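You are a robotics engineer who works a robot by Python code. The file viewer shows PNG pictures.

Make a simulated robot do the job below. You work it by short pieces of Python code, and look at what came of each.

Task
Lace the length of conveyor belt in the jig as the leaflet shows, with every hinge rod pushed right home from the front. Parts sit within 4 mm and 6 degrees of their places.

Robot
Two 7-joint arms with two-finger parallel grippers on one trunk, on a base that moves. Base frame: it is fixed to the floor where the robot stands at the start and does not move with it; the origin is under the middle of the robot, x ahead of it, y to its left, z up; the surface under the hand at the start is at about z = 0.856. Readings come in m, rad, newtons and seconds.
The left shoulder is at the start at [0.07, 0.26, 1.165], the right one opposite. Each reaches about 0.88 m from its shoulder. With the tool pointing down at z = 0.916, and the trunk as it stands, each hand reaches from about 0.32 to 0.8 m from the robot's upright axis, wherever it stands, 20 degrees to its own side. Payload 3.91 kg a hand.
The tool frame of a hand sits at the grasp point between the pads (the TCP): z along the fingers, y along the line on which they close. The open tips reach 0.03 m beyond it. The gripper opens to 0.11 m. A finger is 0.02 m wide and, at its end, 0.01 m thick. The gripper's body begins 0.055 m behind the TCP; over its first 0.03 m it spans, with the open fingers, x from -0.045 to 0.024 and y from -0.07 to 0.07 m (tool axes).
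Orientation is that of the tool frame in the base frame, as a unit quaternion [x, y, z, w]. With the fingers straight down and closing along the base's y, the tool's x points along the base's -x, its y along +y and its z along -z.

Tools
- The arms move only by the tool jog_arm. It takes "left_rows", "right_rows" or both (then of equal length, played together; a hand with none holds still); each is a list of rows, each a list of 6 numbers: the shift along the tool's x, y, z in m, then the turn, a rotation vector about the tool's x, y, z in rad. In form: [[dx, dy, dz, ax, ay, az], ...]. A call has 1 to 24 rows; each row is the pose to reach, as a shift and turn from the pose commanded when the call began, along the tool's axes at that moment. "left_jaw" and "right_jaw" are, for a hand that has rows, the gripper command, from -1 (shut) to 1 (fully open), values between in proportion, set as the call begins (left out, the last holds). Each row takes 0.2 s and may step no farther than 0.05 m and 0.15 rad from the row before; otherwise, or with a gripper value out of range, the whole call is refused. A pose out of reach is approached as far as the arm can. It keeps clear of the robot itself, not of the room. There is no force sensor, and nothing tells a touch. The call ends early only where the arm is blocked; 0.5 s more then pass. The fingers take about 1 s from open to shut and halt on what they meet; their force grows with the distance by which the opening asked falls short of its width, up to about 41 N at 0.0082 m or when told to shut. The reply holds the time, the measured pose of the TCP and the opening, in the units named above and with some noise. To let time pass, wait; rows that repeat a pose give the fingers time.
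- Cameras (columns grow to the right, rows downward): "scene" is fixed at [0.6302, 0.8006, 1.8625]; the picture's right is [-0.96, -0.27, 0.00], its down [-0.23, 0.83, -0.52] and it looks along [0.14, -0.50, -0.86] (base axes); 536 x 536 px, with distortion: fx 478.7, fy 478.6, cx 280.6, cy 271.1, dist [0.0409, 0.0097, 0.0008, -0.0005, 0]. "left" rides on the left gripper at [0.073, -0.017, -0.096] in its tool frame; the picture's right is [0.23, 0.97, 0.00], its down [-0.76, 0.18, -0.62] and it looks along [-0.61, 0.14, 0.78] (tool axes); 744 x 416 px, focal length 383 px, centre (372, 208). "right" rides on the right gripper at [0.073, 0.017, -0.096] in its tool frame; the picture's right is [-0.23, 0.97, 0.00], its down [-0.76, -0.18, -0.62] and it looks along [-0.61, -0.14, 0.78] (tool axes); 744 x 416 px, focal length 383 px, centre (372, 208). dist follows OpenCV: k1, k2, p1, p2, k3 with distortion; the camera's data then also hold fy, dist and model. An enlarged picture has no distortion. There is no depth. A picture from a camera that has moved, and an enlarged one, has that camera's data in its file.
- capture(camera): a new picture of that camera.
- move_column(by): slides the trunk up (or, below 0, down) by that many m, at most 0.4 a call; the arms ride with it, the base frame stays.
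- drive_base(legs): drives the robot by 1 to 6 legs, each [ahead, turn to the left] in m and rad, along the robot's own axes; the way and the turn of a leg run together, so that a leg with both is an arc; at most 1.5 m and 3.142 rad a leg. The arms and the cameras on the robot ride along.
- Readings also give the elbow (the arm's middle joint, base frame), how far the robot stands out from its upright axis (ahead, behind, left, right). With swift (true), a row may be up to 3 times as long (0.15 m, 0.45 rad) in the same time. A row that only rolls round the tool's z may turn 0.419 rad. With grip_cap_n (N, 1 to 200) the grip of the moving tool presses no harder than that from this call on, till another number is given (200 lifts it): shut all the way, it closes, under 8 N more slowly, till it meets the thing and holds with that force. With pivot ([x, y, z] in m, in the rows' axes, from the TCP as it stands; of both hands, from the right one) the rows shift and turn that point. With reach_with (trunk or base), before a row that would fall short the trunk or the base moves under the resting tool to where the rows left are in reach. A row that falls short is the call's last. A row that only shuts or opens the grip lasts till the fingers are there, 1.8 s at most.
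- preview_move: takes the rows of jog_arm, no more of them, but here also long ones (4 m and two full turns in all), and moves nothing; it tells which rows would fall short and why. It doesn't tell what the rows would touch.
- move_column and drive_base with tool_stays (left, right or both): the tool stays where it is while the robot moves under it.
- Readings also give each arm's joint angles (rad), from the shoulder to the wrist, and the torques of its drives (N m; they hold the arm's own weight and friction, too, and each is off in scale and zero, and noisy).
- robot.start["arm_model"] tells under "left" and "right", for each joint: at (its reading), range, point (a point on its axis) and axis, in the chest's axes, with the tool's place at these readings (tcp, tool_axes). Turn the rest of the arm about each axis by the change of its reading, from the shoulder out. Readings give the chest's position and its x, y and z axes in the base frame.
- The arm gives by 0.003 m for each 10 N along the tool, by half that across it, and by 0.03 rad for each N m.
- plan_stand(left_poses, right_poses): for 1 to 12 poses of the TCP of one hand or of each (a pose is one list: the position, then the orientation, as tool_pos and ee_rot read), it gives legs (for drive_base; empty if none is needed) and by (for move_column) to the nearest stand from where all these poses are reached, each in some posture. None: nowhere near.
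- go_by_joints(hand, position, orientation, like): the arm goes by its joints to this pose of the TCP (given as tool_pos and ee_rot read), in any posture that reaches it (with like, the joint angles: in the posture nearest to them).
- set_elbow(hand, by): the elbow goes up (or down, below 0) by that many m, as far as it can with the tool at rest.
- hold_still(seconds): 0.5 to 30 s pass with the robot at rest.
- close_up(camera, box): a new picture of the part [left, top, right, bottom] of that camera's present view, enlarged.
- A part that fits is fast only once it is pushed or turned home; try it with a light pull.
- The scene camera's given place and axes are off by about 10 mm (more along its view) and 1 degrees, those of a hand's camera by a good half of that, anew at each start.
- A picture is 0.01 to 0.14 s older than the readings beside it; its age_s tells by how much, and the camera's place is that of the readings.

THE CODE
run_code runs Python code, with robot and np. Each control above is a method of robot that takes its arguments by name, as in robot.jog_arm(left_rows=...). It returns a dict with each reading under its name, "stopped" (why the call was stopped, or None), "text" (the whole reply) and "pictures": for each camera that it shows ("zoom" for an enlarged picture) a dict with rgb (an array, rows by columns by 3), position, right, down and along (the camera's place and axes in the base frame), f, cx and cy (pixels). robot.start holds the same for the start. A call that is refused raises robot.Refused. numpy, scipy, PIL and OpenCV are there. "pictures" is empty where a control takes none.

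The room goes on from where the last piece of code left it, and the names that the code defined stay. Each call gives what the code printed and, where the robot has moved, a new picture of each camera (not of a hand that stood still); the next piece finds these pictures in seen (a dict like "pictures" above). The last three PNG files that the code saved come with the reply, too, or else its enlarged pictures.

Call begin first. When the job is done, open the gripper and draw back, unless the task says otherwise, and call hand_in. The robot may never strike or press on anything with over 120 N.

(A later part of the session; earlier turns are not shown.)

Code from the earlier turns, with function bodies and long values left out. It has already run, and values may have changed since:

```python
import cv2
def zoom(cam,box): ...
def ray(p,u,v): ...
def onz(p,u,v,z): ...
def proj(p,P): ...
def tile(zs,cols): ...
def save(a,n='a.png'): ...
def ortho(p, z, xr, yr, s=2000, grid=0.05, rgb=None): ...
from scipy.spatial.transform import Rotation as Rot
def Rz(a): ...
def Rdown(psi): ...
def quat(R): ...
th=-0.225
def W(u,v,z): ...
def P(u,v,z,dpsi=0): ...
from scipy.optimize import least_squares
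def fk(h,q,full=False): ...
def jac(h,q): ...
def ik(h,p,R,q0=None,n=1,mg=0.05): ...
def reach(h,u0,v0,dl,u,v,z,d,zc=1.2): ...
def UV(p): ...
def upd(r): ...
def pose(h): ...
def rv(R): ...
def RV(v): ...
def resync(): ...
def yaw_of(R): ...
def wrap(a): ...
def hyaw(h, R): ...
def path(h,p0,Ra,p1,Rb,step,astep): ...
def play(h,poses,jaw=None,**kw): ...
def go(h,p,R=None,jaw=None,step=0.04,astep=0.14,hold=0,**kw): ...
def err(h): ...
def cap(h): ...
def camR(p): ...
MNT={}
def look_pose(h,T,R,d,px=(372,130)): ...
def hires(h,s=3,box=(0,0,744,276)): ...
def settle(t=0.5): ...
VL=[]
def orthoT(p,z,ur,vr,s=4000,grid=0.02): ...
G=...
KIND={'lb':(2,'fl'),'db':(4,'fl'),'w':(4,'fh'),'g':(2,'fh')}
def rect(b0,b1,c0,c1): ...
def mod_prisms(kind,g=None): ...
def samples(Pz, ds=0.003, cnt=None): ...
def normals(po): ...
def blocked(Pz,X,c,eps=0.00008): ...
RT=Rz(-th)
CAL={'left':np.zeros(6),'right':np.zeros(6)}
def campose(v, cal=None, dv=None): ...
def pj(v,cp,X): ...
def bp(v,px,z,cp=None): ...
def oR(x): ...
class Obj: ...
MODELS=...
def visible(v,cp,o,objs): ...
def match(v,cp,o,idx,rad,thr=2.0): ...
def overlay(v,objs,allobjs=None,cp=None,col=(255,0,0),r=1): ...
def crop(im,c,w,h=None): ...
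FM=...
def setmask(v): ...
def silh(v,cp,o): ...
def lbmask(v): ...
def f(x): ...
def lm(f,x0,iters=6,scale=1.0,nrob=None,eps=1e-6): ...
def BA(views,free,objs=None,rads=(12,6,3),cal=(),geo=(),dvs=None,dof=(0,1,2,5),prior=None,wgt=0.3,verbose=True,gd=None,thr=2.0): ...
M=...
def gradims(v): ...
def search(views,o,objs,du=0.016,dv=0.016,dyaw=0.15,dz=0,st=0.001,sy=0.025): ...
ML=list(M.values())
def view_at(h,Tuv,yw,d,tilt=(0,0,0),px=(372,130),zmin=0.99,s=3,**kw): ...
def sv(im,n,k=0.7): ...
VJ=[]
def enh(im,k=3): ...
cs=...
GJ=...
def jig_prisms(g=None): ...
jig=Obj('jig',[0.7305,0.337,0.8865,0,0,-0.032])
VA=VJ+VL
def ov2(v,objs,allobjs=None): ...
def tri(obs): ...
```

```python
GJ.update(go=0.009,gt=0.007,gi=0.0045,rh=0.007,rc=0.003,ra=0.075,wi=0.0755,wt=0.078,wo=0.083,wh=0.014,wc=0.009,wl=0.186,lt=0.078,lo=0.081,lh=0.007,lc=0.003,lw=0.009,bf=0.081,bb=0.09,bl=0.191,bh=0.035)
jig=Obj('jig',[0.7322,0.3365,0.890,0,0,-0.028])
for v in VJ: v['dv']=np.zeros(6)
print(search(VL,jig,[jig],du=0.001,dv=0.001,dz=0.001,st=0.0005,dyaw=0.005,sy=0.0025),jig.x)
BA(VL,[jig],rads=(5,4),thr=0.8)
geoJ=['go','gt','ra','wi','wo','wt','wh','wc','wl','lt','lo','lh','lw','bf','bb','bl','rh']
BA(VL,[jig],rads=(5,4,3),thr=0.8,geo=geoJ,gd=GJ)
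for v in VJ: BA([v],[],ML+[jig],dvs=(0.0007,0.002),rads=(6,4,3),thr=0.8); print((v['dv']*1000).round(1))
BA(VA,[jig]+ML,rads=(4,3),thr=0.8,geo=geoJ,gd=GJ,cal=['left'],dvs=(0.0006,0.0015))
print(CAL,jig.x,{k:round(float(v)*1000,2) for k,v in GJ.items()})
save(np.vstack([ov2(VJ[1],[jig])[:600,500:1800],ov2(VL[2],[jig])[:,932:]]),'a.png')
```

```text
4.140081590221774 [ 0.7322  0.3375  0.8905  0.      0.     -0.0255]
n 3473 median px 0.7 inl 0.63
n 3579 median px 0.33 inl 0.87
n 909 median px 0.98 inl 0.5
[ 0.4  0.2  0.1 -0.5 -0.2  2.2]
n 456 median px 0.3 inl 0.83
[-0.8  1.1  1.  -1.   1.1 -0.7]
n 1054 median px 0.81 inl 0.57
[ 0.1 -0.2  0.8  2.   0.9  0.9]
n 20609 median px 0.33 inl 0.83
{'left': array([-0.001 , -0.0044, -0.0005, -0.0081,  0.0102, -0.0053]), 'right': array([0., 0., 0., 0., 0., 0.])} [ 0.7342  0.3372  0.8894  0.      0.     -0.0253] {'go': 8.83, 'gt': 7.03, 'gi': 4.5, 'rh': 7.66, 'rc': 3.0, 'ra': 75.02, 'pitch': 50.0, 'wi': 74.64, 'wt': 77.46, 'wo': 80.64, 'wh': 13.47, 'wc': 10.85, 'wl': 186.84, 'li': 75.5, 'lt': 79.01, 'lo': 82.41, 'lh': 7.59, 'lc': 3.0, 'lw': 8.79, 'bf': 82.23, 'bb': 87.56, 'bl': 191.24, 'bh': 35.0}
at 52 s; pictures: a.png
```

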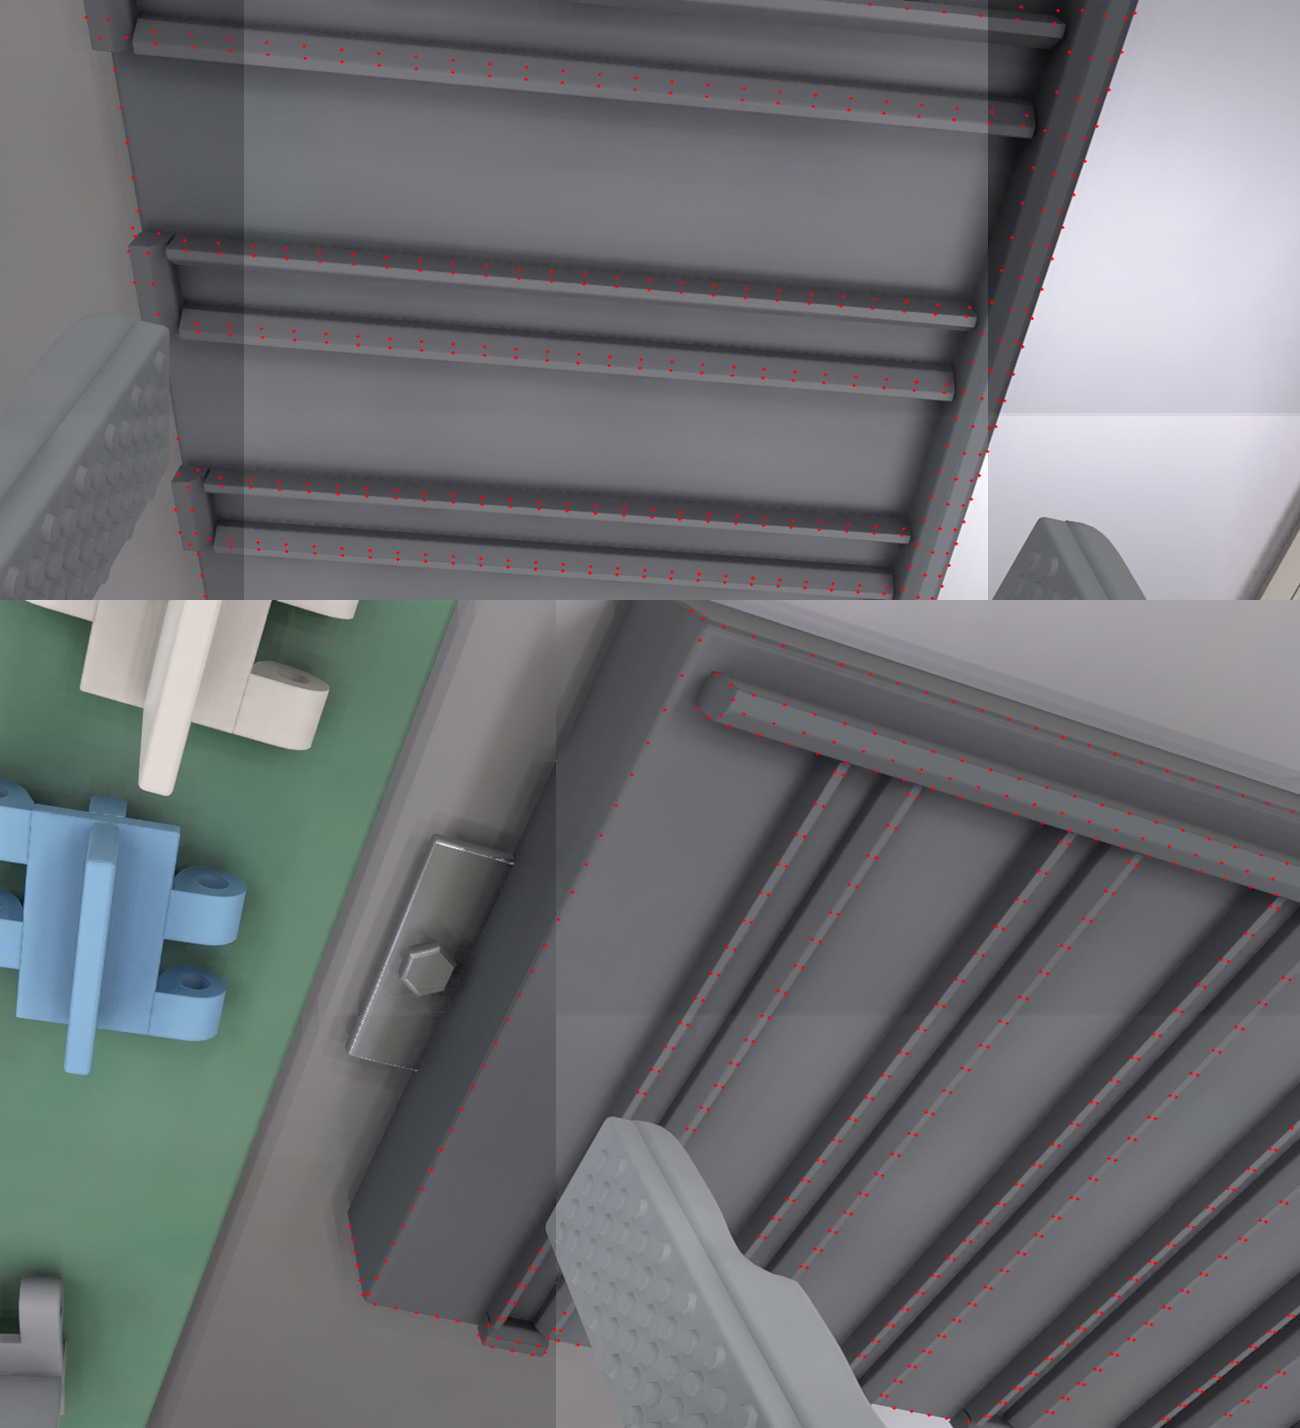

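```python
lib4=r'''
def match(v,cp,o,idx,rad,thr=2.0):
    if 'sm' not in v: v['sm']=cv2.GaussianBlur(np.log(v['rgb'].astype(np.float32)+20)*60,(0,0),0.8)
    Xl=o.S['X'][idx]
    X=o.w(Xl); uv=pj(v,cp,X); t=pj(v,cp,o.w(Xl+1e-4*o.S['T'][idx]))-uv
    t/=np.linalg.norm(t,axis=1)[:,None]+1e-12; n=np.c_[-t[:,1],t[:,0]]
    k=np.arange(-rad-2,rad+3); acc=0
    for a in (-2,-1,0,1,2):
        pts=(uv[:,None]+n[:,None]*k[None,:,None]+t[:,None]*a*(2.5 if o.kind=='jig' else 1.2)).astype(np.float32)
        acc=acc+cv2.remap(v['sm'],pts[...,0],pts[...,1],cv2.INTER_LINEAR,borderMode=cv2.BORDER_REPLICATE)/5
    d=(acc[:,2:]-acc[:,:-2])/2; g=np.linalg.norm(d,axis=2); kk=k[1:-1]
    if o.kind=='jig':
        thr=min(thr,0.8)
        b=Xl[:,1]-np.round(Xl[:,1]/GJ['pitch'])*GJ['pitch']
        israil=(np.abs(Xl[:,2]-GJ['rh'])<1e-5)&(np.abs(Xl[:,0])<GJ['ra'])
        pol=np.zeros_like(Xl); pol[:,1]=np.sign(np.sign(b)*(GJ['gt']+GJ['go'])/2-b)
        sg=np.sign(((pj(v,cp,o.w(Xl+1e-4*pol))-uv)*n).sum(1))
        g=np.where(israil[:,None],np.maximum(0,d.sum(2)*sg[:,None]/1.732),g)
    pk=(g[:,1:-1]>=g[:,:-2])&(g[:,1:-1]>=g[:,2:])
    sc_=np.sqrt(g[:,1:-1])*pk*np.exp(-0.5*(kk[1:-1]/(0.8*rad))**2)
    j=sc_.argmax(1)+1; r_=np.arange(len(j)); g0,gm,gp=g[r_,j],g[r_,j-1],g[r_,j+1]
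    off=kk[j]+np.clip(0.5*(gm-gp)/np.minimum(gm-2*g0+gp,-1e-6),-.5,.5)
    ok=(g0>thr)&(sc_.max(1)>0)
    return idx[ok],(uv+n*off[:,None])[ok],n[ok],np.minimum(1,g0[ok]/(3*thr))
'''
exec(lib4)
for v in VJ: v['dv']=np.zeros(6)
VJ[1]['dv'][1]=0.002
for v in VJ: BA([v],[],ML+[jig],dvs=(0.002,0.003),rads=(10,6,4,3)); print((v['dv']*1000).round(1))
BA(VA,[jig]+ML,rads=(8,5,3),geo=geoJ+['pitch'],gd=GJ,cal=['left'],dvs=(0.0007,0.0015))
print(CAL,jig.x,{k:round(float(v)*1000,2) for k,v in GJ.items()})
for v in VA:
    pt,Rt=v['tool']; cp=campose(v,np.zeros(6),np.zeros(6)); pc,Rc=v['cmd']
    print((v['dv']*1000).round(1), ((RT@(pt+Rt@np.array([0.073,-0.017,-0.096]))-cp[0])*1000).round(1), ((RT@(pc+Rc@np.array([0.073,-0.017,-0.096]))-cp[0])*1000).round(1))
save(np.vstack([ov2(VJ[1],[jig])[:400,500:1800],ov2(VJ[2],[jig])[300:,932:]]),'a.png')
```

```text
n 988 median px 1.01 inl 0.49
[-2.5 -0.3  2.3  0.9  4.  -1.8]
n 567 median px 0.29 inl 0.98
[-0.8  2.8  1.  -1.1 -0.5 -0.3]
n 1329 median px 0.28 inl 0.92
[-0.9  2.1  0.  -1.6 -0.1 -0.4]
n 20752 median px 0.3 inl 0.88
{'left': array([-0.0017, -0.005 , -0.0001, -0.0079,  0.0132, -0.0079]), 'right': array([0., 0., 0., 0., 0., 0.])} [ 0.7364  0.3372  0.8887  0.      0.     -0.0212] {'go': 8.8, 'gt': 6.99, 'gi': 4.5, 'rh': 7.55, 'rc': 3.0, 'ra': 75.02, 'pitch': 49.96, 'wi': 73.8, 'wt': 76.54, 'wo': 79.81, 'wh': 13.57, 'wc': 10.85, 'wl': 186.79, 'li': 75.5, 'lt': 79.91, 'lo': 83.28, 'lh': 7.52, 'lc': 3.0, 'lw': 8.73, 'bf': 83.1, 'bb': 86.69, 'bl': 191.22, 'bh': 35.0}
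[-1.6 -0.3  1.7  0.9  1.4 -0.5] [-0.1 -0.9 -1.4] [ 1.2  2.  -1.8]
[ 0.3  2.2  1.1  0.2 -0.3  0.1] [ 0.5 -0.4  2.5] [0.7 1.5 2.2]
[-0.3  1.7 -0.2 -0.2  0.5 -0.4] [ 2.1 -0.3 -0.3] [0.1 0.2 0.1]
[ 0.3 -0.7  0.1 -0.7 -0.2  0.2] [0.4 0.  0.9] [0.6 1.6 1.6]
[-0.3 -0.4  0.1  0.   0.6 -1.5] [0.9 1.  0.2] [0.9 1.3 1.7]
[ 0.9 -0.4 -0.3  0.8 -1.   1.5] [2.5 0.6 0.1] [1.9 0.6 0.8]
[-0.7 -0.2 -1.  -0.7  0.6  0.2] [ 1.8  0.8 -1.8] [0.8 0.9 0.6]
[ 0.2 -0.8 -0.7  0.6  0.2  0.1] [ 2.4 -0.6  0.8] [ 2.4 -0.7  1.1]
[ 0.2 -0.1 -0.1 -0.2 -0.2 -0.1] [-0.2  0.7 -0.5] [1.1 1.7 0.1]
[-0.4 -1.4 -1.1  0.1  0.7  0. ] [0.  0.5 0.1] [-1.4  0.8  0.5]
[ 0.3  0.2 -0.2 -0.   0.4  0.8] [-0.   0.7  1. ] [-0.1  0.6  0.9]
[ 1.   0.4  0.5  0.  -1.1  0.5] [1.8 0.  1.1] [0.1 0.5 1.5]
[ 0.1 -0.1  0.   0.1 -0.6 -0.4] [ 0.7 -0.4 -0.7] [ 2.  -0.   0.5]
at 52 s; pictures: a.png
```

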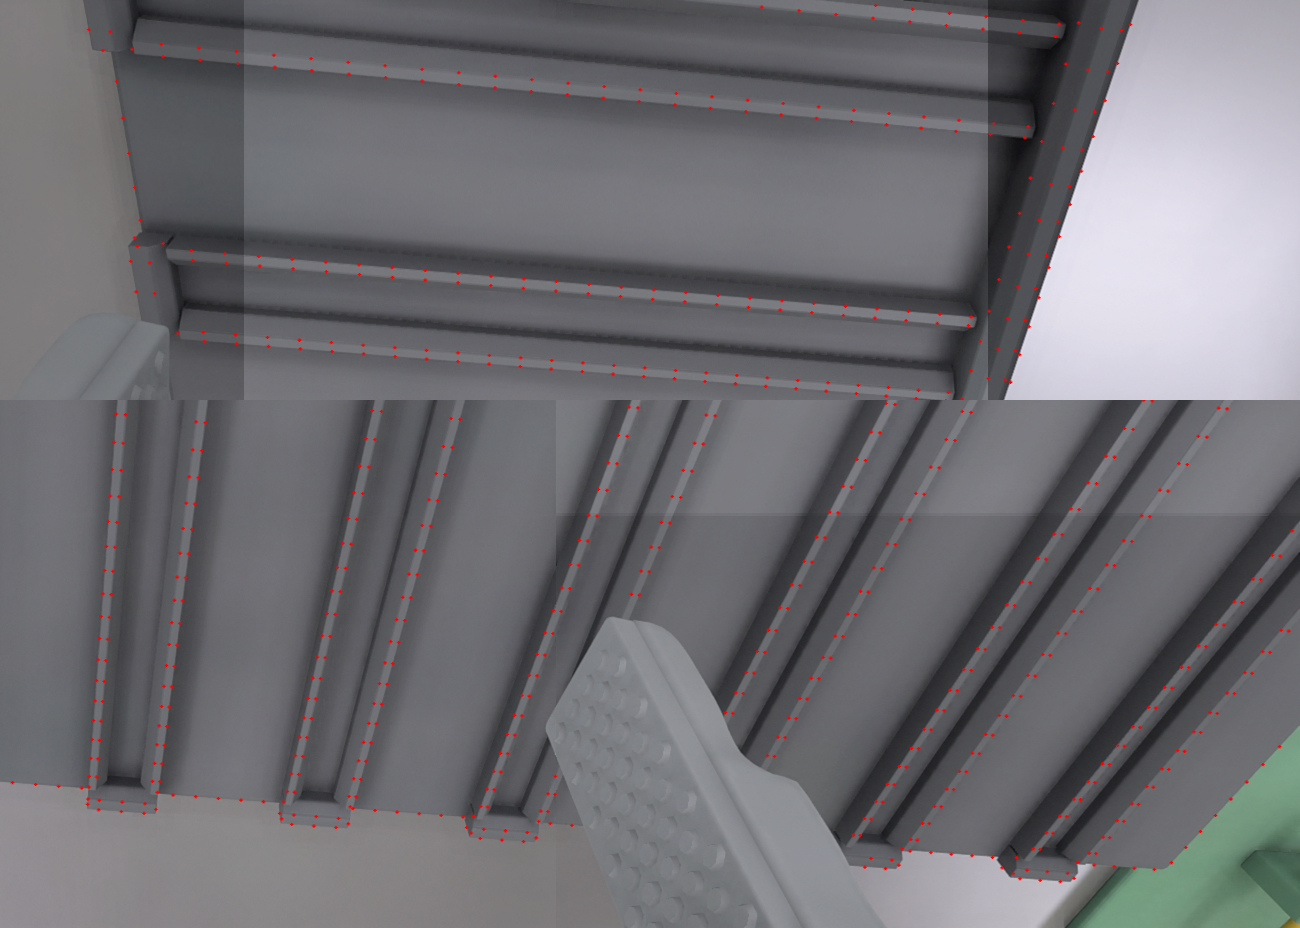

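```python
VJ[0]['dv']=np.array([0,0.002,0,0,0,0.])
BA([VJ[0]],[],ML+[jig],dvs=(0.003,0.005),rads=(12,8,6,4,3)); print(VJ[0]['dv']*1000)
BA(VA,[jig]+ML,rads=(5,3,3),geo=geoJ+['pitch'],gd=GJ,dvs=(0.005,0.015))
BA(VA,[jig]+ML,rads=(3,),geo=['end','kw','ph','pt','R','hr','ft','fl','fh','fe','kh','hy'],dvs=(0.005,0.015))
print(jig.x,{k:round(float(v)*1000,2) for k,v in GJ.items()},{k:round(float(v)*1000,2) for k,v in G.items()})
def handeye(views,fixscale=False):
    vis=[campose(v) for v in views]; c0=np.mean([c for c,R in vis],0)
    def f(x):
        out=[]
        for v,(c,R) in zip(views,vis):
            c2,R2=campose(v,x[:6],np.zeros(6)); Rw=RV(x[9:12])
            out.append(np.r_[(c0+(1+x[12])*Rw@(c-c0)+x[6:9]-c2)/0.0006,rv(Rw@R@R2.T)/0.0012])
        return np.r_[np.concatenate(out),x[12]/(1e-6 if fixscale else 0.05),x[:3]/0.006,x[3:6]/0.012]
    s=least_squares(f,np.zeros(13),x_scale=0.001); sd=np.sqrt(np.diag(np.linalg.inv(s.jac.T@s.jac)))
    return s.x,sd,s.fun[:-7].reshape(-1,6)*np.repeat([0.6,1.2],3),c0
x,sd,res,c0=handeye(VA); print((x*1000).round(1));print((sd*1000).round(1));print(res.round(1))
```

```text
n 1330 median px 0.29 inl 0.87
[-0.0007  2.0364 -1.6698  1.21   -2.176   1.6808]
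n 21092 median px 0.28 inl 0.9
n 21081 median px 0.27 inl 0.9
[ 0.736   0.3369  0.8891  0.      0.     -0.0212] {'go': 8.8, 'gt': 7.0, 'gi': 4.5, 'rh': 7.4, 'rc': 3.0, 'ra': 75.02, 'pitch': 49.99, 'wi': 73.93, 'wt': 76.67, 'wo': 79.92, 'wh': 13.3, 'wc': 10.61, 'wl': 186.83, 'li': 75.5, 'lt': 79.77, 'lo': 83.14, 'lh': 7.46, 'lc': 3.0, 'lw': 8.73, 'bf': 82.95, 'bb': 86.66, 'bl': 191.34, 'bh': 35.0} {'end': 0.31, 'kw': 11.64, 'ph': 15.75, 'pt': 4.04, 'R': 7.74, 'hr': 3.7, 'ft': 2.73, 'fl': 21.36, 'fh': 46.92, 'fe': 0.55, 'kh': 3.96, 'hy': 25.08, 'slot': 12.5}
[-1.4 -4.  -3.9 -8.4 12.5 -7.1  0.   0.6  3.5 -0.3 -0.4 -1.  13.5]
[0.3 0.8 1.2 0.4 1.  1.2 0.2 0.2 1.4 0.4 0.3 1.6 2.1]
[[-0.2  0.2 -1.8  0.8 -1.5  1.2]
 [-0.   0.3  0.8 -1.  -0.4 -0.2]
 [-0.4 -0.1 -0.1 -0.9  0.1 -0.5]
 [ 0.1 -0.4  0.3 -0.   0.1 -0. ]
 [ 0.1  0.   0.3  0.4  1.7 -2.2]
 [ 0.8  0.  -0.2  0.6 -1.8  1.5]
 [-0.3  0.1 -0.3 -1.3  0.3 -0. ]
 [ 0.5 -0.3 -0.2  0.2  0.4 -0.3]
 [ 0.1  0.5  0.1 -0.1 -0.1 -0.4]
 [-1.1 -1.1 -0.3  1.1  0.5  0.5]
 [ 0.1  0.4 -0.2  0.   1.   0.8]
 [ 0.5  0.5  1.4 -0.4 -0.3  0.3]
 [-0.1  0.   0.1 -0.4 -0.1 -0.5]]
at 52 s; pictures: none, as the robot has not moved
```

```python
k=1.016
vis=[campose(v) for v in VA]
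for d in (G,GJ):
    for a in d: d[a]=float(d[a])*k
G['hy']=0.0254;GJ['pitch']=0.0508
t=np.array([0,0.0006,0.004])
for o in ML+[jig]: o.x[:3]=c0+k*(o.x[:3]-c0)+t; o.build()
def setdv(v,c,R):
    c2,R2=campose(v,None,np.zeros(6)); v['dv']=np.r_[c-c2,rv(R@R2.T)]
for v,(c,R) in zip(VA,vis): setdv(v,c0+k*(c-c0)+t,R)
def apply_he(h,views,objs):
    x,sd,res,c0=handeye(views,True); vis=[campose(v) for v in views]; Rw=RV(x[9:12])
    CAL[h]=x[:6]
    for o in objs: o.x[:3]=c0+Rw@(o.x[:3]-c0)+x[6:9]; o.x[5]+=x[11]
    for v,(c,R) in zip(views,vis): setdv(v,c0+Rw@(c-c0)+x[6:9],Rw@R)
    print((x*1000).round(1));print((sd*1000).round(1));print(res.std(0).round(2))
apply_he('left',VA,ML+[jig])
BA(VA,[jig]+ML,rads=(4,3),dvs=(0.0006,0.0012),cal=['left'])
print(CAL,jig.x,[ (k_,o.x[[0,1,2,5]]) for k_,o in M.items()])
print({k:round(float(v)*1000,2) for k,v in GJ.items()},{k:round(float(v)*1000,2) for k,v in G.items()})
```

```text
[-1.4 -3.8 -4.6 -8.4 12.6 -7.2  0.   0.2  0.2 -0.3 -0.4 -1.  -0. ]
[0.3 0.8 1.  0.4 1.  1.2 0.2 0.2 1.3 0.4 0.3 1.6 0. ]
[0.45 0.43 0.72 0.69 0.88 0.9 ]
n 21336 median px 0.29 inl 0.89
{'left': array([-0.0014, -0.0039, -0.0045, -0.0083,  0.0125, -0.007 ]), 'right': array([0., 0., 0., 0., 0., 0.])} [ 0.7359  0.3332  0.8895  0.      0.     -0.0224] [('lbL', array([0.7362, 0.6205, 0.8564, 0.0858])), ('w1', array([ 0.8356,  0.6159,  0.8564, -0.0221])), ('w2', array([ 0.8281,  0.8016,  0.8565, -0.0442])), ('d1', array([ 0.8238,  0.7093,  0.8565, -0.1197])), ('d2', array([ 0.6979,  0.716 ,  0.8565, -0.0222])), ('d3', array([0.6999, 0.8084, 0.8564, 0.0055]))]
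{'go': 8.94, 'gt': 7.12, 'gi': 4.57, 'rh': 7.52, 'rc': 3.05, 'ra': 76.23, 'pitch': 50.8, 'wi': 75.11, 'wt': 77.9, 'wo': 81.2, 'wh': 13.52, 'wc': 10.78, 'wl': 189.82, 'li': 76.71, 'lt': 81.05, 'lo': 84.47, 'lh': 7.58, 'lc': 3.05, 'lw': 8.87, 'bf': 84.28, 'bb': 88.05, 'bl': 194.41, 'bh': 35.56} {'end': 0.31, 'kw': 11.83, 'ph': 16.0, 'pt': 4.11, 'R': 7.86, 'hr': 3.76, 'ft': 2.77, 'fl': 21.7, 'fh': 47.67, 'fe': 0.56, 'kh': 4.03, 'hy': 25.4, 'slot': 12.7}
at 52 s; pictures: none, as the robot has not moved
```

```python
FM['right']=[[(2232-x,y) for x,y in pl] for pl in FM['left']]
go('left',W(0.70,0.70,1.10),Rdown(th-2.0))
VR=[]
go('right',W(0.72,0.05,1.10),Rdown(th))
for Tt,yw,d,tilt in [((0.78,0.05,0.875),0.2,0.32,(0,0,0)),((0.75,0.10,0.875),0.9,0.28,(0,0,0)),((0.74,0.16,0.88),1.7,0.32,(0,0,0)),((0.74,0.12,0.88),2.5,0.27,(0,0,0)),((0.74,0.22,0.89),3.3,0.26,(0,0,0)),((0.72,0.05,0.88),3.14,0.32,(0,0,0)),((0.70,0.02,0.88),3.8,0.30,(0,0.2,0)),((0.58,-0.02,0.88),3.3,0.30,(0,-0.15,0)),((0.58,-0.0,0.88),1.7,0.32,(0,0,0))]:
    VR.append(view_at('right',Tt,yw,d,tilt))
sv(tile([VR[0],VR[-1]],1),'a.png')
```

```text
[0.709  0.0513 1.0638] [-1.  -0.2 -0.3 -6.3  0.7 -3. ] [ 2.26  0.43 -2.18  1.71 -1.2   0.56  2.55]
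[0.7091 0.0665 1.0281] [-0.4  0.1  0.1 -2.8  0.6 -0.5] [ 2.2   0.4  -2.21  1.74 -1.12  0.51  1.92]
[0.7337 0.0893 1.0688] [-0.8 -0.1  1.  -4.9  3.4 -0.4] [ 2.26  0.3  -2.25  1.58 -1.13  0.65  1.06]
[0.7717 0.0836 1.0242] [-1.1 -0.9 -0.7  0.8  3.9 -7. ] [ 2.11  0.26 -2.24  1.41 -1.14  0.6   0.16]
[0.7837 0.2177 1.0253] [ 0.1 -0.7 -1.8  0.4 -2.  -1.4] [ 2.1  -0.05 -2.29  1.21 -1.03  0.74 -0.47]
[0.7893 0.0345 1.0688] [-1.3  0.7 -1.1 -0.2  2.  -2. ] [ 2.19  0.28 -2.35  1.28 -1.18  0.73 -0.66]
[0.7281 0.025  1.0596] [-0.9  0.6 -0.4  2.8  2.5 -5.5] [ 2.24  0.6  -2.17  1.78 -1.08  0.41 -1.07]
[ 0.6664 -0.0197  1.04  ] [ 0.  -0.   0.5  4.9  1.1  0. ] [ 2.24  0.57 -2.24  1.76 -1.31  0.61 -0.7 ]
[ 0.5737 -0.0707  1.0688] [-1.4 -0.3  1.6 -3.9 -2.1 -0.4] [ 2.5   0.88 -2.24  2.21 -1.33  0.5   1.05]
at 79 s; pictures: scene, right, left, a.png
```

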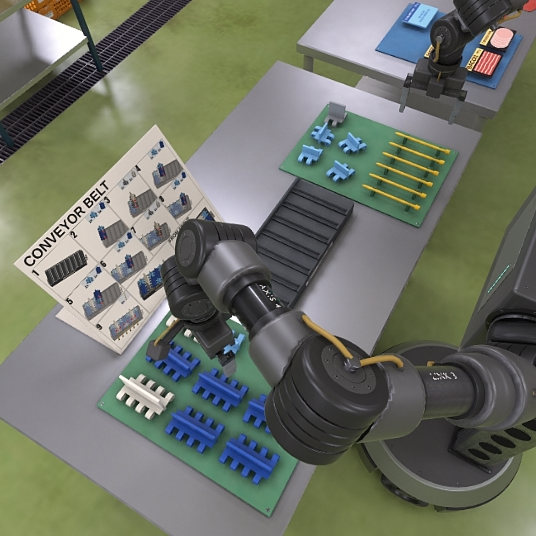

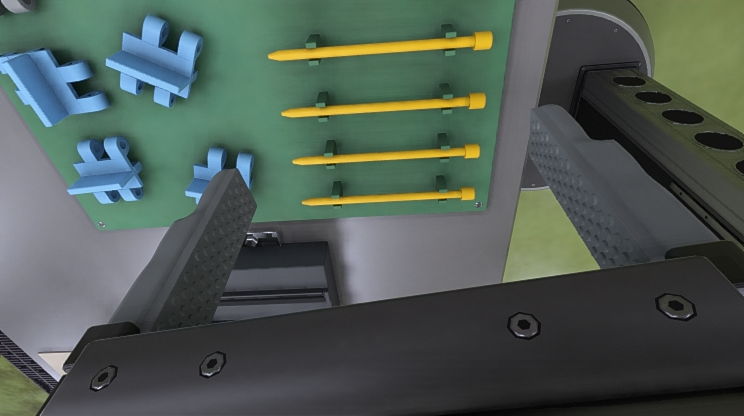

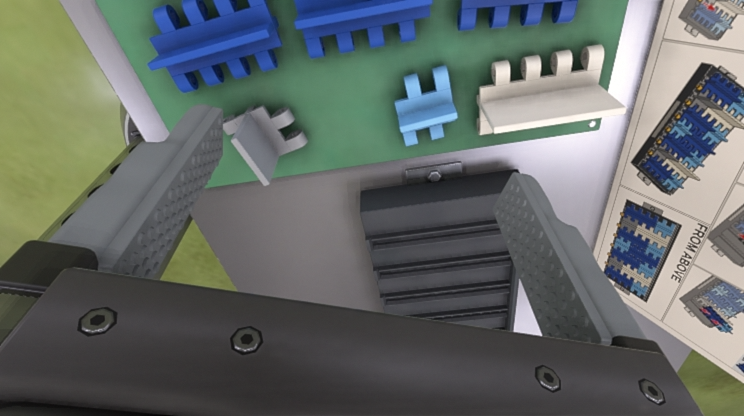

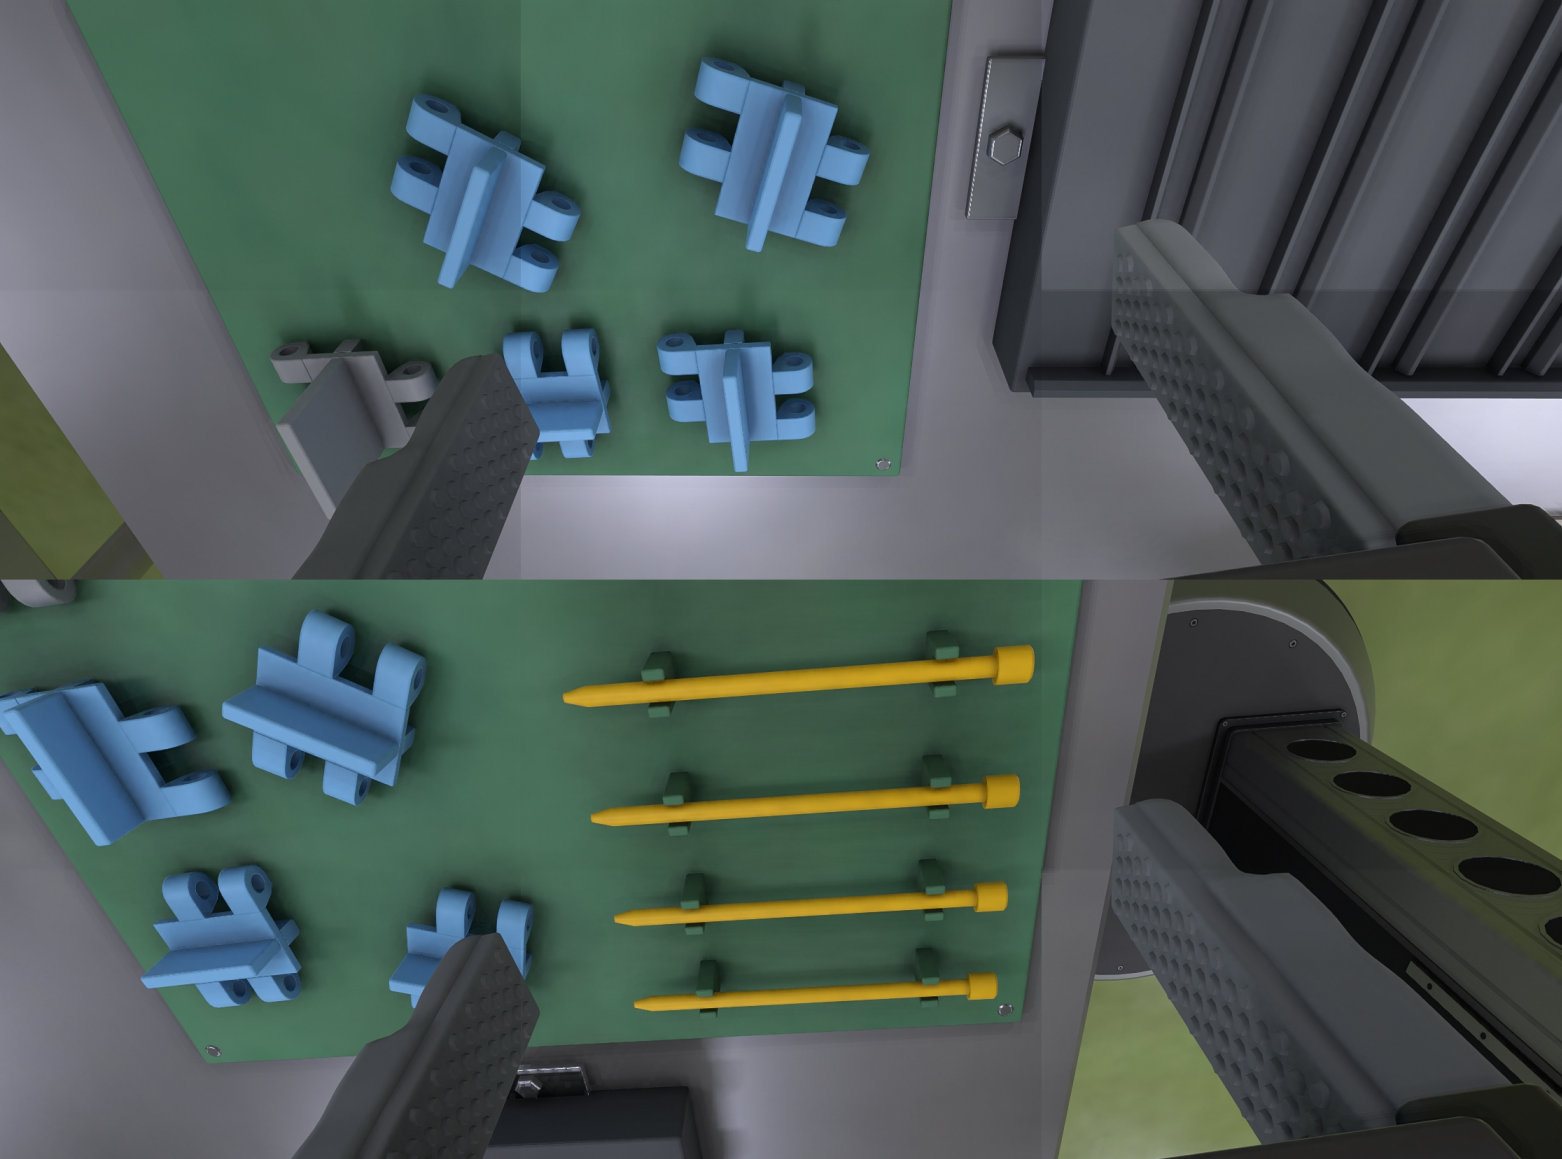

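```python
FM['right']=[[(x/.7,y/.7) for x,y in pl] for pl in ([(465,357),(497,355),(540,432),(470,580),(293,580),(366,463),(403,452)],[(1117,228),(1160,218),(1185,228),(1235,292),(1290,294),(1360,360),(1512,503),(1562,510),(1562,580),(1165,580),(1255,560),(1113,325)])]
for v in VR: setmask(v)
zm=0.8565
def seed(kind,v,p1,p2,k=0.7):
    z=zm+2*G['R']+G[KIND[kind][1]]; a=bp(v,np.array(p1)/k,z); b=bp(v,np.array(p2)/k,z); c=(a+b)/2
    yw=np.arctan2(*(b-a)[[1,0]]); yw=(yw+np.pi/2)%np.pi-np.pi/2
    print(kind,c,yw,np.linalg.norm(b-a)); return Obj(kind,[c[0],c[1],zm,0,0,yw])
MR={'lbA':seed('lb',VR[0],(792,112),(754,250)),'lbB':seed('lb',VR[0],(484,170),(445,287)),'lbC':seed('lb',VR[0],(731,377),(741,470)),'lbD':seed('lb',VR[-1],(8,128),(103,262)),'gR':seed('g',VR[0],(287,425),(332,515))}
A=MR['lbA']; obs=[];VV=[]
for v in VR:
    cp=campose(v); m=silh(v,cp,A)
    if m.sum()<1000 or (m*v['mask']).sum()>0 or m[0].any() or m[-1].any() or m[:,0].any() or m[:,-1].any(): continue
    c=np.array(np.nonzero(m)[::-1]).mean(1)
    n,lab,st,ce=cv2.connectedComponentsWithStats(lbmask(v)); j=[i for i in range(1,n) if st[i,4]>5000]; j=min(j,key=lambda i:np.linalg.norm(ce[i]-c))
    print(ce[j]-c,st[j,4],m.sum())
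    if abs(st[j,4]/m.sum()-1)<0.15: p0=pj(v,cp,A.x[:3]+[0,0,0.016]); obs.append(p0+ce[j]-c); VV.append(v)
def f(x): return np.r_[np.concatenate([pj(v,campose(v,x[:6]),x[6:9])-o for v,o in zip(VV,obs)])/3,x[:3]/0.005,x[3:6]/0.01,(x[8]-zm-0.016)/0.001]
s=least_squares(f,np.r_[np.zeros(6),A.x[:3]+[0,0,0.016]]); print(s.x,s.fun*3)
CAL['right']=s.x[:6]
MR={'lbA':seed('lb',VR[0],(792,112),(754,250)),'lbB':seed('lb',VR[0],(484,170),(445,287)),'lbC':seed('lb',VR[0],(731,377),(741,470)),'lbD':seed('lb',VR[-1],(8,128),(103,262)),'gR':seed('g',VR[0],(287,425),(332,515))}
MRL=list(MR.values())
for k_,o in MR.items(): print(k_,search(VR,o,MRL,du=0.006,dv=0.006),o.x)
BA(VR,MRL,rads=(12,8,5,3),dvs=(0.0007,0.002),cal=['right'])
print(CAL['right'],[(k_,o.x[[0,1,2,5]]) for k_,o in MR.items()])
sv(tile([overlay(VR[i],MRL+[jig],r=2) for i in (0,3,5)],1),'a.png',0.55)
```

```text
lb [0.7357 0.0455 0.8939] -0.30287291394127447 0.049436954738932365
lb [ 0.7491 -0.0637  0.8939] -0.5443304863706304 0.050130990452233064
lb [0.8382 0.0264 0.8939] 0.016760282898516055 0.04914278584540941
lb [ 0.8298 -0.0602  0.8939] -1.5448734413475522 0.04897718578449778
g [ 0.8366 -0.1416  0.9199] -0.020608832931444443 0.04725364915817126
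[0.8772 2.8643] 43702 44572
[34.9785 36.8408] 36890 38739
[19.1535 47.5177] 42581 44771
[-0.0026 -0.0039  0.0002  0.0054 -0.0053  0.0004  0.7305  0.042   0.8728] [ 0.204  -0.7465 -2.293  -0.9864  1.6682  1.3016 -1.5363 -2.3232  0.1385  1.6079 -1.5996  0.1281  0.7625]
lb [0.7301 0.0418 0.8939] -0.30690164416246035 0.048786533050152965
lb [ 0.743  -0.0664  0.8939] -0.547593351977048 0.049528431637534946
lb [0.831  0.0226 0.8939] 0.013719905638014174 0.04827738221104479
lb [ 0.8312 -0.0665  0.8939] -1.542837406224936 0.0485109106133154
g [ 0.8291 -0.1433  0.9199] -0.019987399756436375 0.04645707114543953
lbA 3.9949766543699647 [ 0.7301  0.0418  0.8565  0.      0.     -0.3319]
lbB 4.474189110051572 [ 0.743  -0.0674  0.8565  0.      0.     -0.5476]
lbC 4.297047137205999 [0.831  0.0216 0.8565 0.     0.     0.0387]
lbD 3.883877828079841 [ 0.8342 -0.0625  0.8565  0.      0.     -1.5428]
gR 4.053025512695313 [ 0.8311 -0.1443  0.8565  0.      0.      0.03  ]
n 5410 median px 0.27 inl 0.87
[-0.0029  0.0015 -0.0058  0.0132 -0.0017 -0.0082] [('lbA', array([ 0.7301,  0.0417,  0.8598, -0.3218])), ('lbB', array([ 0.7438, -0.0689,  0.8597, -0.5307])), ('lbC', array([0.8327, 0.0225, 0.8597, 0.0389])), ('lbD', array([ 0.8366, -0.0629,  0.8597, -1.5289])), ('gR', array([ 0.8336, -0.1468,  0.8597,  0.0359]))]
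at 79 s; pictures: a.png
```

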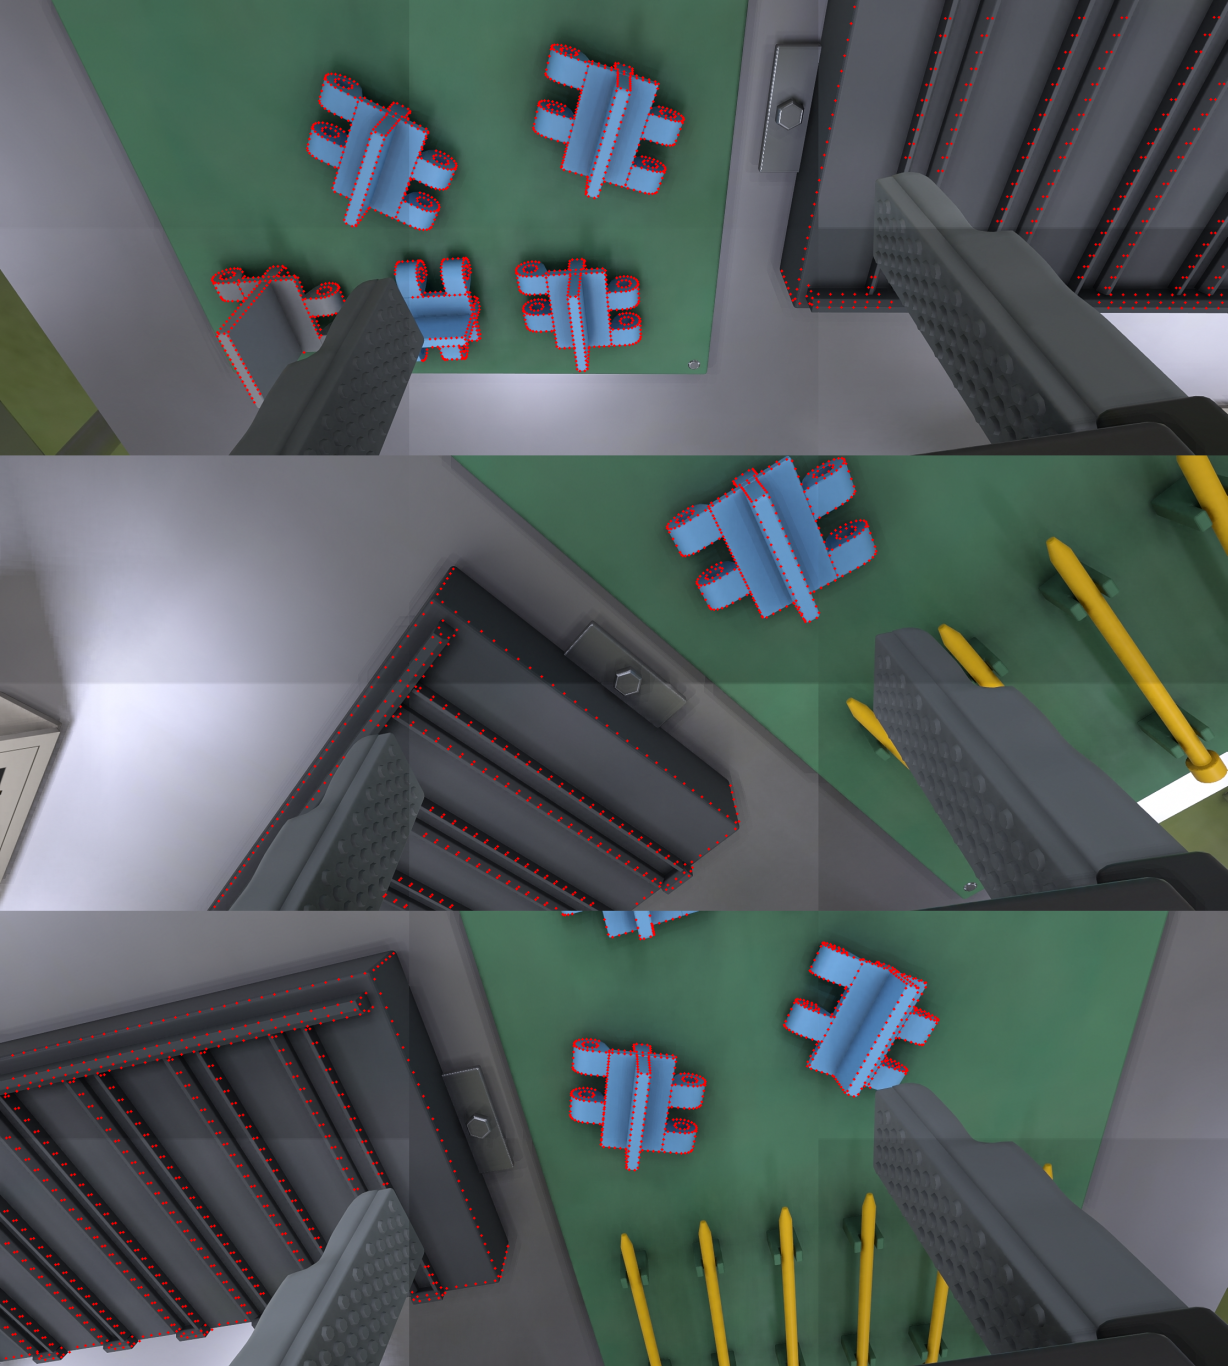

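```python
jigR=Obj('jig',jig.x+[0,0,0.003,0,0,0])
print(search(VR,jigR,[jigR],du=0.003,dv=0.003,dz=0.001,st=0.0005,dyaw=0.005,sy=0.0025),jigR.x)
BA(VR,[jigR],rads=(8,5,3))
BA(VR,MRL+[jigR],rads=(6,4,3),dvs=(0.0006,0.0012),cal=['right'])
apply_he('right',VR,MRL+[jigR])
print(jig.x,jigR.x,MR['lbA'].x)
# nominal mounts
for h,VV in (('left',VA),('right',VR)):
    Rs=Rot.from_matrix([v['tool'][1].T@camR(v) for v in VV]).mean().as_matrix()
    ts=np.array([v['tool'][1].T@(v['position']-v['tool'][0]) for v in VV]); print(h,ts.mean(0),ts.std(0),Rs)
    MNT[h]=(np.array([0.073,-0.017 if h=='left' else 0.017,-0.096]),Rs)
def cam_in_tool(h): 
    t,R=MNT[h]; return t+R@CAL[h][:3],R@RV(CAL[h][3:])
ims=[]
for h,v in (('left',VL[2]),('right',VR[0])):
    cp=cam_in_tool(h); print(h,cp[0]); im=(255*(v['rgb']/255.)**0.7).astype(np.uint8)
    for sy in (-1,1):
        X=np.array([[0.01,sy*0.055,0.0],[0.01,sy*0.055,0.03],[-0.01,sy*0.055,0.03],[-0.01,sy*0.055,0.0]])
        uv=pj(v,cp,X); cv2.polylines(im,[np.int32(uv*8)],True,(255,0,0),1,cv2.LINE_AA,3)
        X=np.array([[0.01,sy*0.055,0.03],[0.01,sy*0.065,0.03]]); cv2.polylines(im,[np.int32(pj(v,cp,X)*8)],True,(255,0,0),1,cv2.LINE_AA,3)
        ims.append(crop(im,uv.mean(0)-[0,30],400))
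save(tile(ims,4),'a.png')
```

```text
4.6387260679552424 [ 0.7369  0.3327  0.8925  0.      0.     -0.0224]
n 3122 median px 0.56 inl 0.71
n 8530 median px 0.24 inl 0.9
[-3.   2.3 -7.  13.  -1.3 -7.5 -0.  -0.   0.1 -0.1  0.  -0.  -0. ]
[0.3 1.4 1.8 0.4 1.2 1.6 0.2 0.2 2.3 0.4 0.4 1.9 0. ]
[0.32 0.49 0.58 0.43 0.37 0.56]
[ 0.7359  0.3332  0.8895  0.      0.     -0.0224] [ 0.7369  0.3328  0.8942  0.      0.     -0.023 ] [ 0.7301  0.0416  0.8612  0.      0.     -0.3222]
left [ 0.0723 -0.0169 -0.0959] [0.0012 0.0006 0.0011] [[ 0.2261 -0.7618 -0.6071]
 [ 0.9741  0.1773  0.1403]
 [ 0.0008 -0.6231  0.7821]]
right [ 0.0725  0.0166 -0.0968] [0.0008 0.0005 0.0009] [[-0.2281 -0.7615 -0.6067]
 [ 0.9736 -0.1786 -0.142 ]
 [-0.0002 -0.6231  0.7822]]
left [ 0.0784 -0.0197 -0.0971]
right [ 0.0762  0.0146 -0.1029]
at 79 s; pictures: a.png
```

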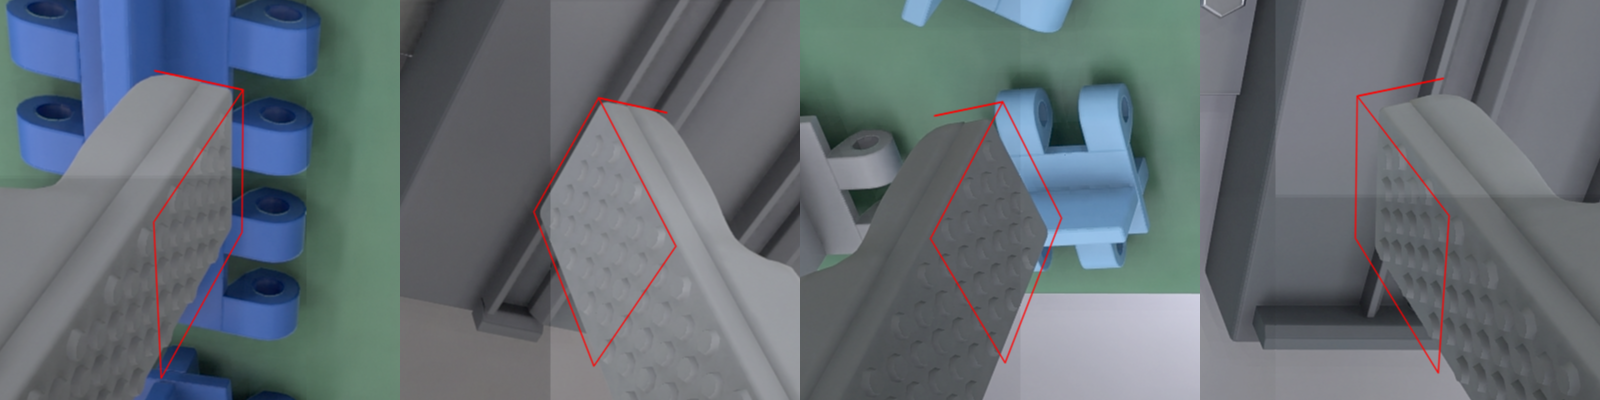

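```python
dz=jigR.x[2]-jig.x[2]
vis=[campose(v) for v in VR]
CAL['right'][:3]+=MNT['right'][1].T@np.array([0,0,dz])
sh=np.array([-0.0005,0.0002,-dz])
for o in MRL: o.x[:3]+=sh
for v,(c,R) in zip(VR,vis): setdv(v,c+sh,R)
BA(VR,MRL,MRL+[jig],rads=(6,4,3),dvs=(0.0006,0.0012),cal=['right'])
print(CAL,cam_in_tool('right')[0],[(k_,o.x[[0,1,2,5]]) for k_,o in MR.items()]); print(np.array([v['dv'] for v in VR]).round(4)*1000)
go('right',W(0.62,-0.03,1.12),Rdown(th+1.7))
V2=[view_at('left',(0.60,0.70,0.875),-2.9,0.33),view_at('left',(0.58,0.70,0.875),-1.7,0.33)]
save(np.hstack([orthoT(v,zm+0.0374,(0.48,0.70),(0.56,0.88),2500) for v in V2]),'a.png')
```

```text
n 8537 median px 0.24 inl 0.9
{'left': array([-0.0014, -0.0039, -0.0045, -0.0083,  0.0125, -0.007 ]), 'right': array([-0.003 , -0.0003, -0.0031,  0.0131, -0.0005, -0.0084])} [ 0.0758  0.0146 -0.0982] [('lbA', array([ 0.7295,  0.042 ,  0.8565, -0.3209])), ('lbB', array([ 0.7432, -0.0685,  0.8565, -0.5298])), ('lbC', array([0.832 , 0.023 , 0.8564, 0.0395])), ('lbD', array([ 0.836 , -0.0625,  0.8564, -1.5279])), ('gR', array([ 0.8331, -0.1464,  0.8564,  0.0368]))]
[[-1.2 -0.1  0.9  0.9  0.7  0.3]
 [-0.6  1.  -0.5 -0.1  0.7  1. ]
 [-0.2 -0.6  1.   0.4 -0.1  0.7]
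 [ 0.4 -0.4 -0.6 -0.6 -0.7  0.5]
 [-0.8  0.5 -0.5  0.6  0.2 -0.5]
 [-0.3  0.9 -0.2  0.4  0.2 -1.3]
 [-0.9 -0.4 -0.5  0.1  1.1 -0.2]
 [ 0.3  0.2 -0.   0.1 -0.3 -0.4]
 [-0.3  0.2  0.2  0.4  0.4 -0.1]]
[0.667  0.7337 1.073 ] [ 0.6 -2.   0.5 -2.4  1.5 -2.6] [ 2.49  0.8  -2.51  1.74 -1.27  0.55 -0.58]
[0.5729 0.7747 1.073 ] [-1.  -0.5 -0.6 -4.2 -1.6 -2.8] [ 2.74  1.06 -2.55  2.02 -1.46  0.47  0.61]
at 85 s; pictures: scene, right, left, a.png
```

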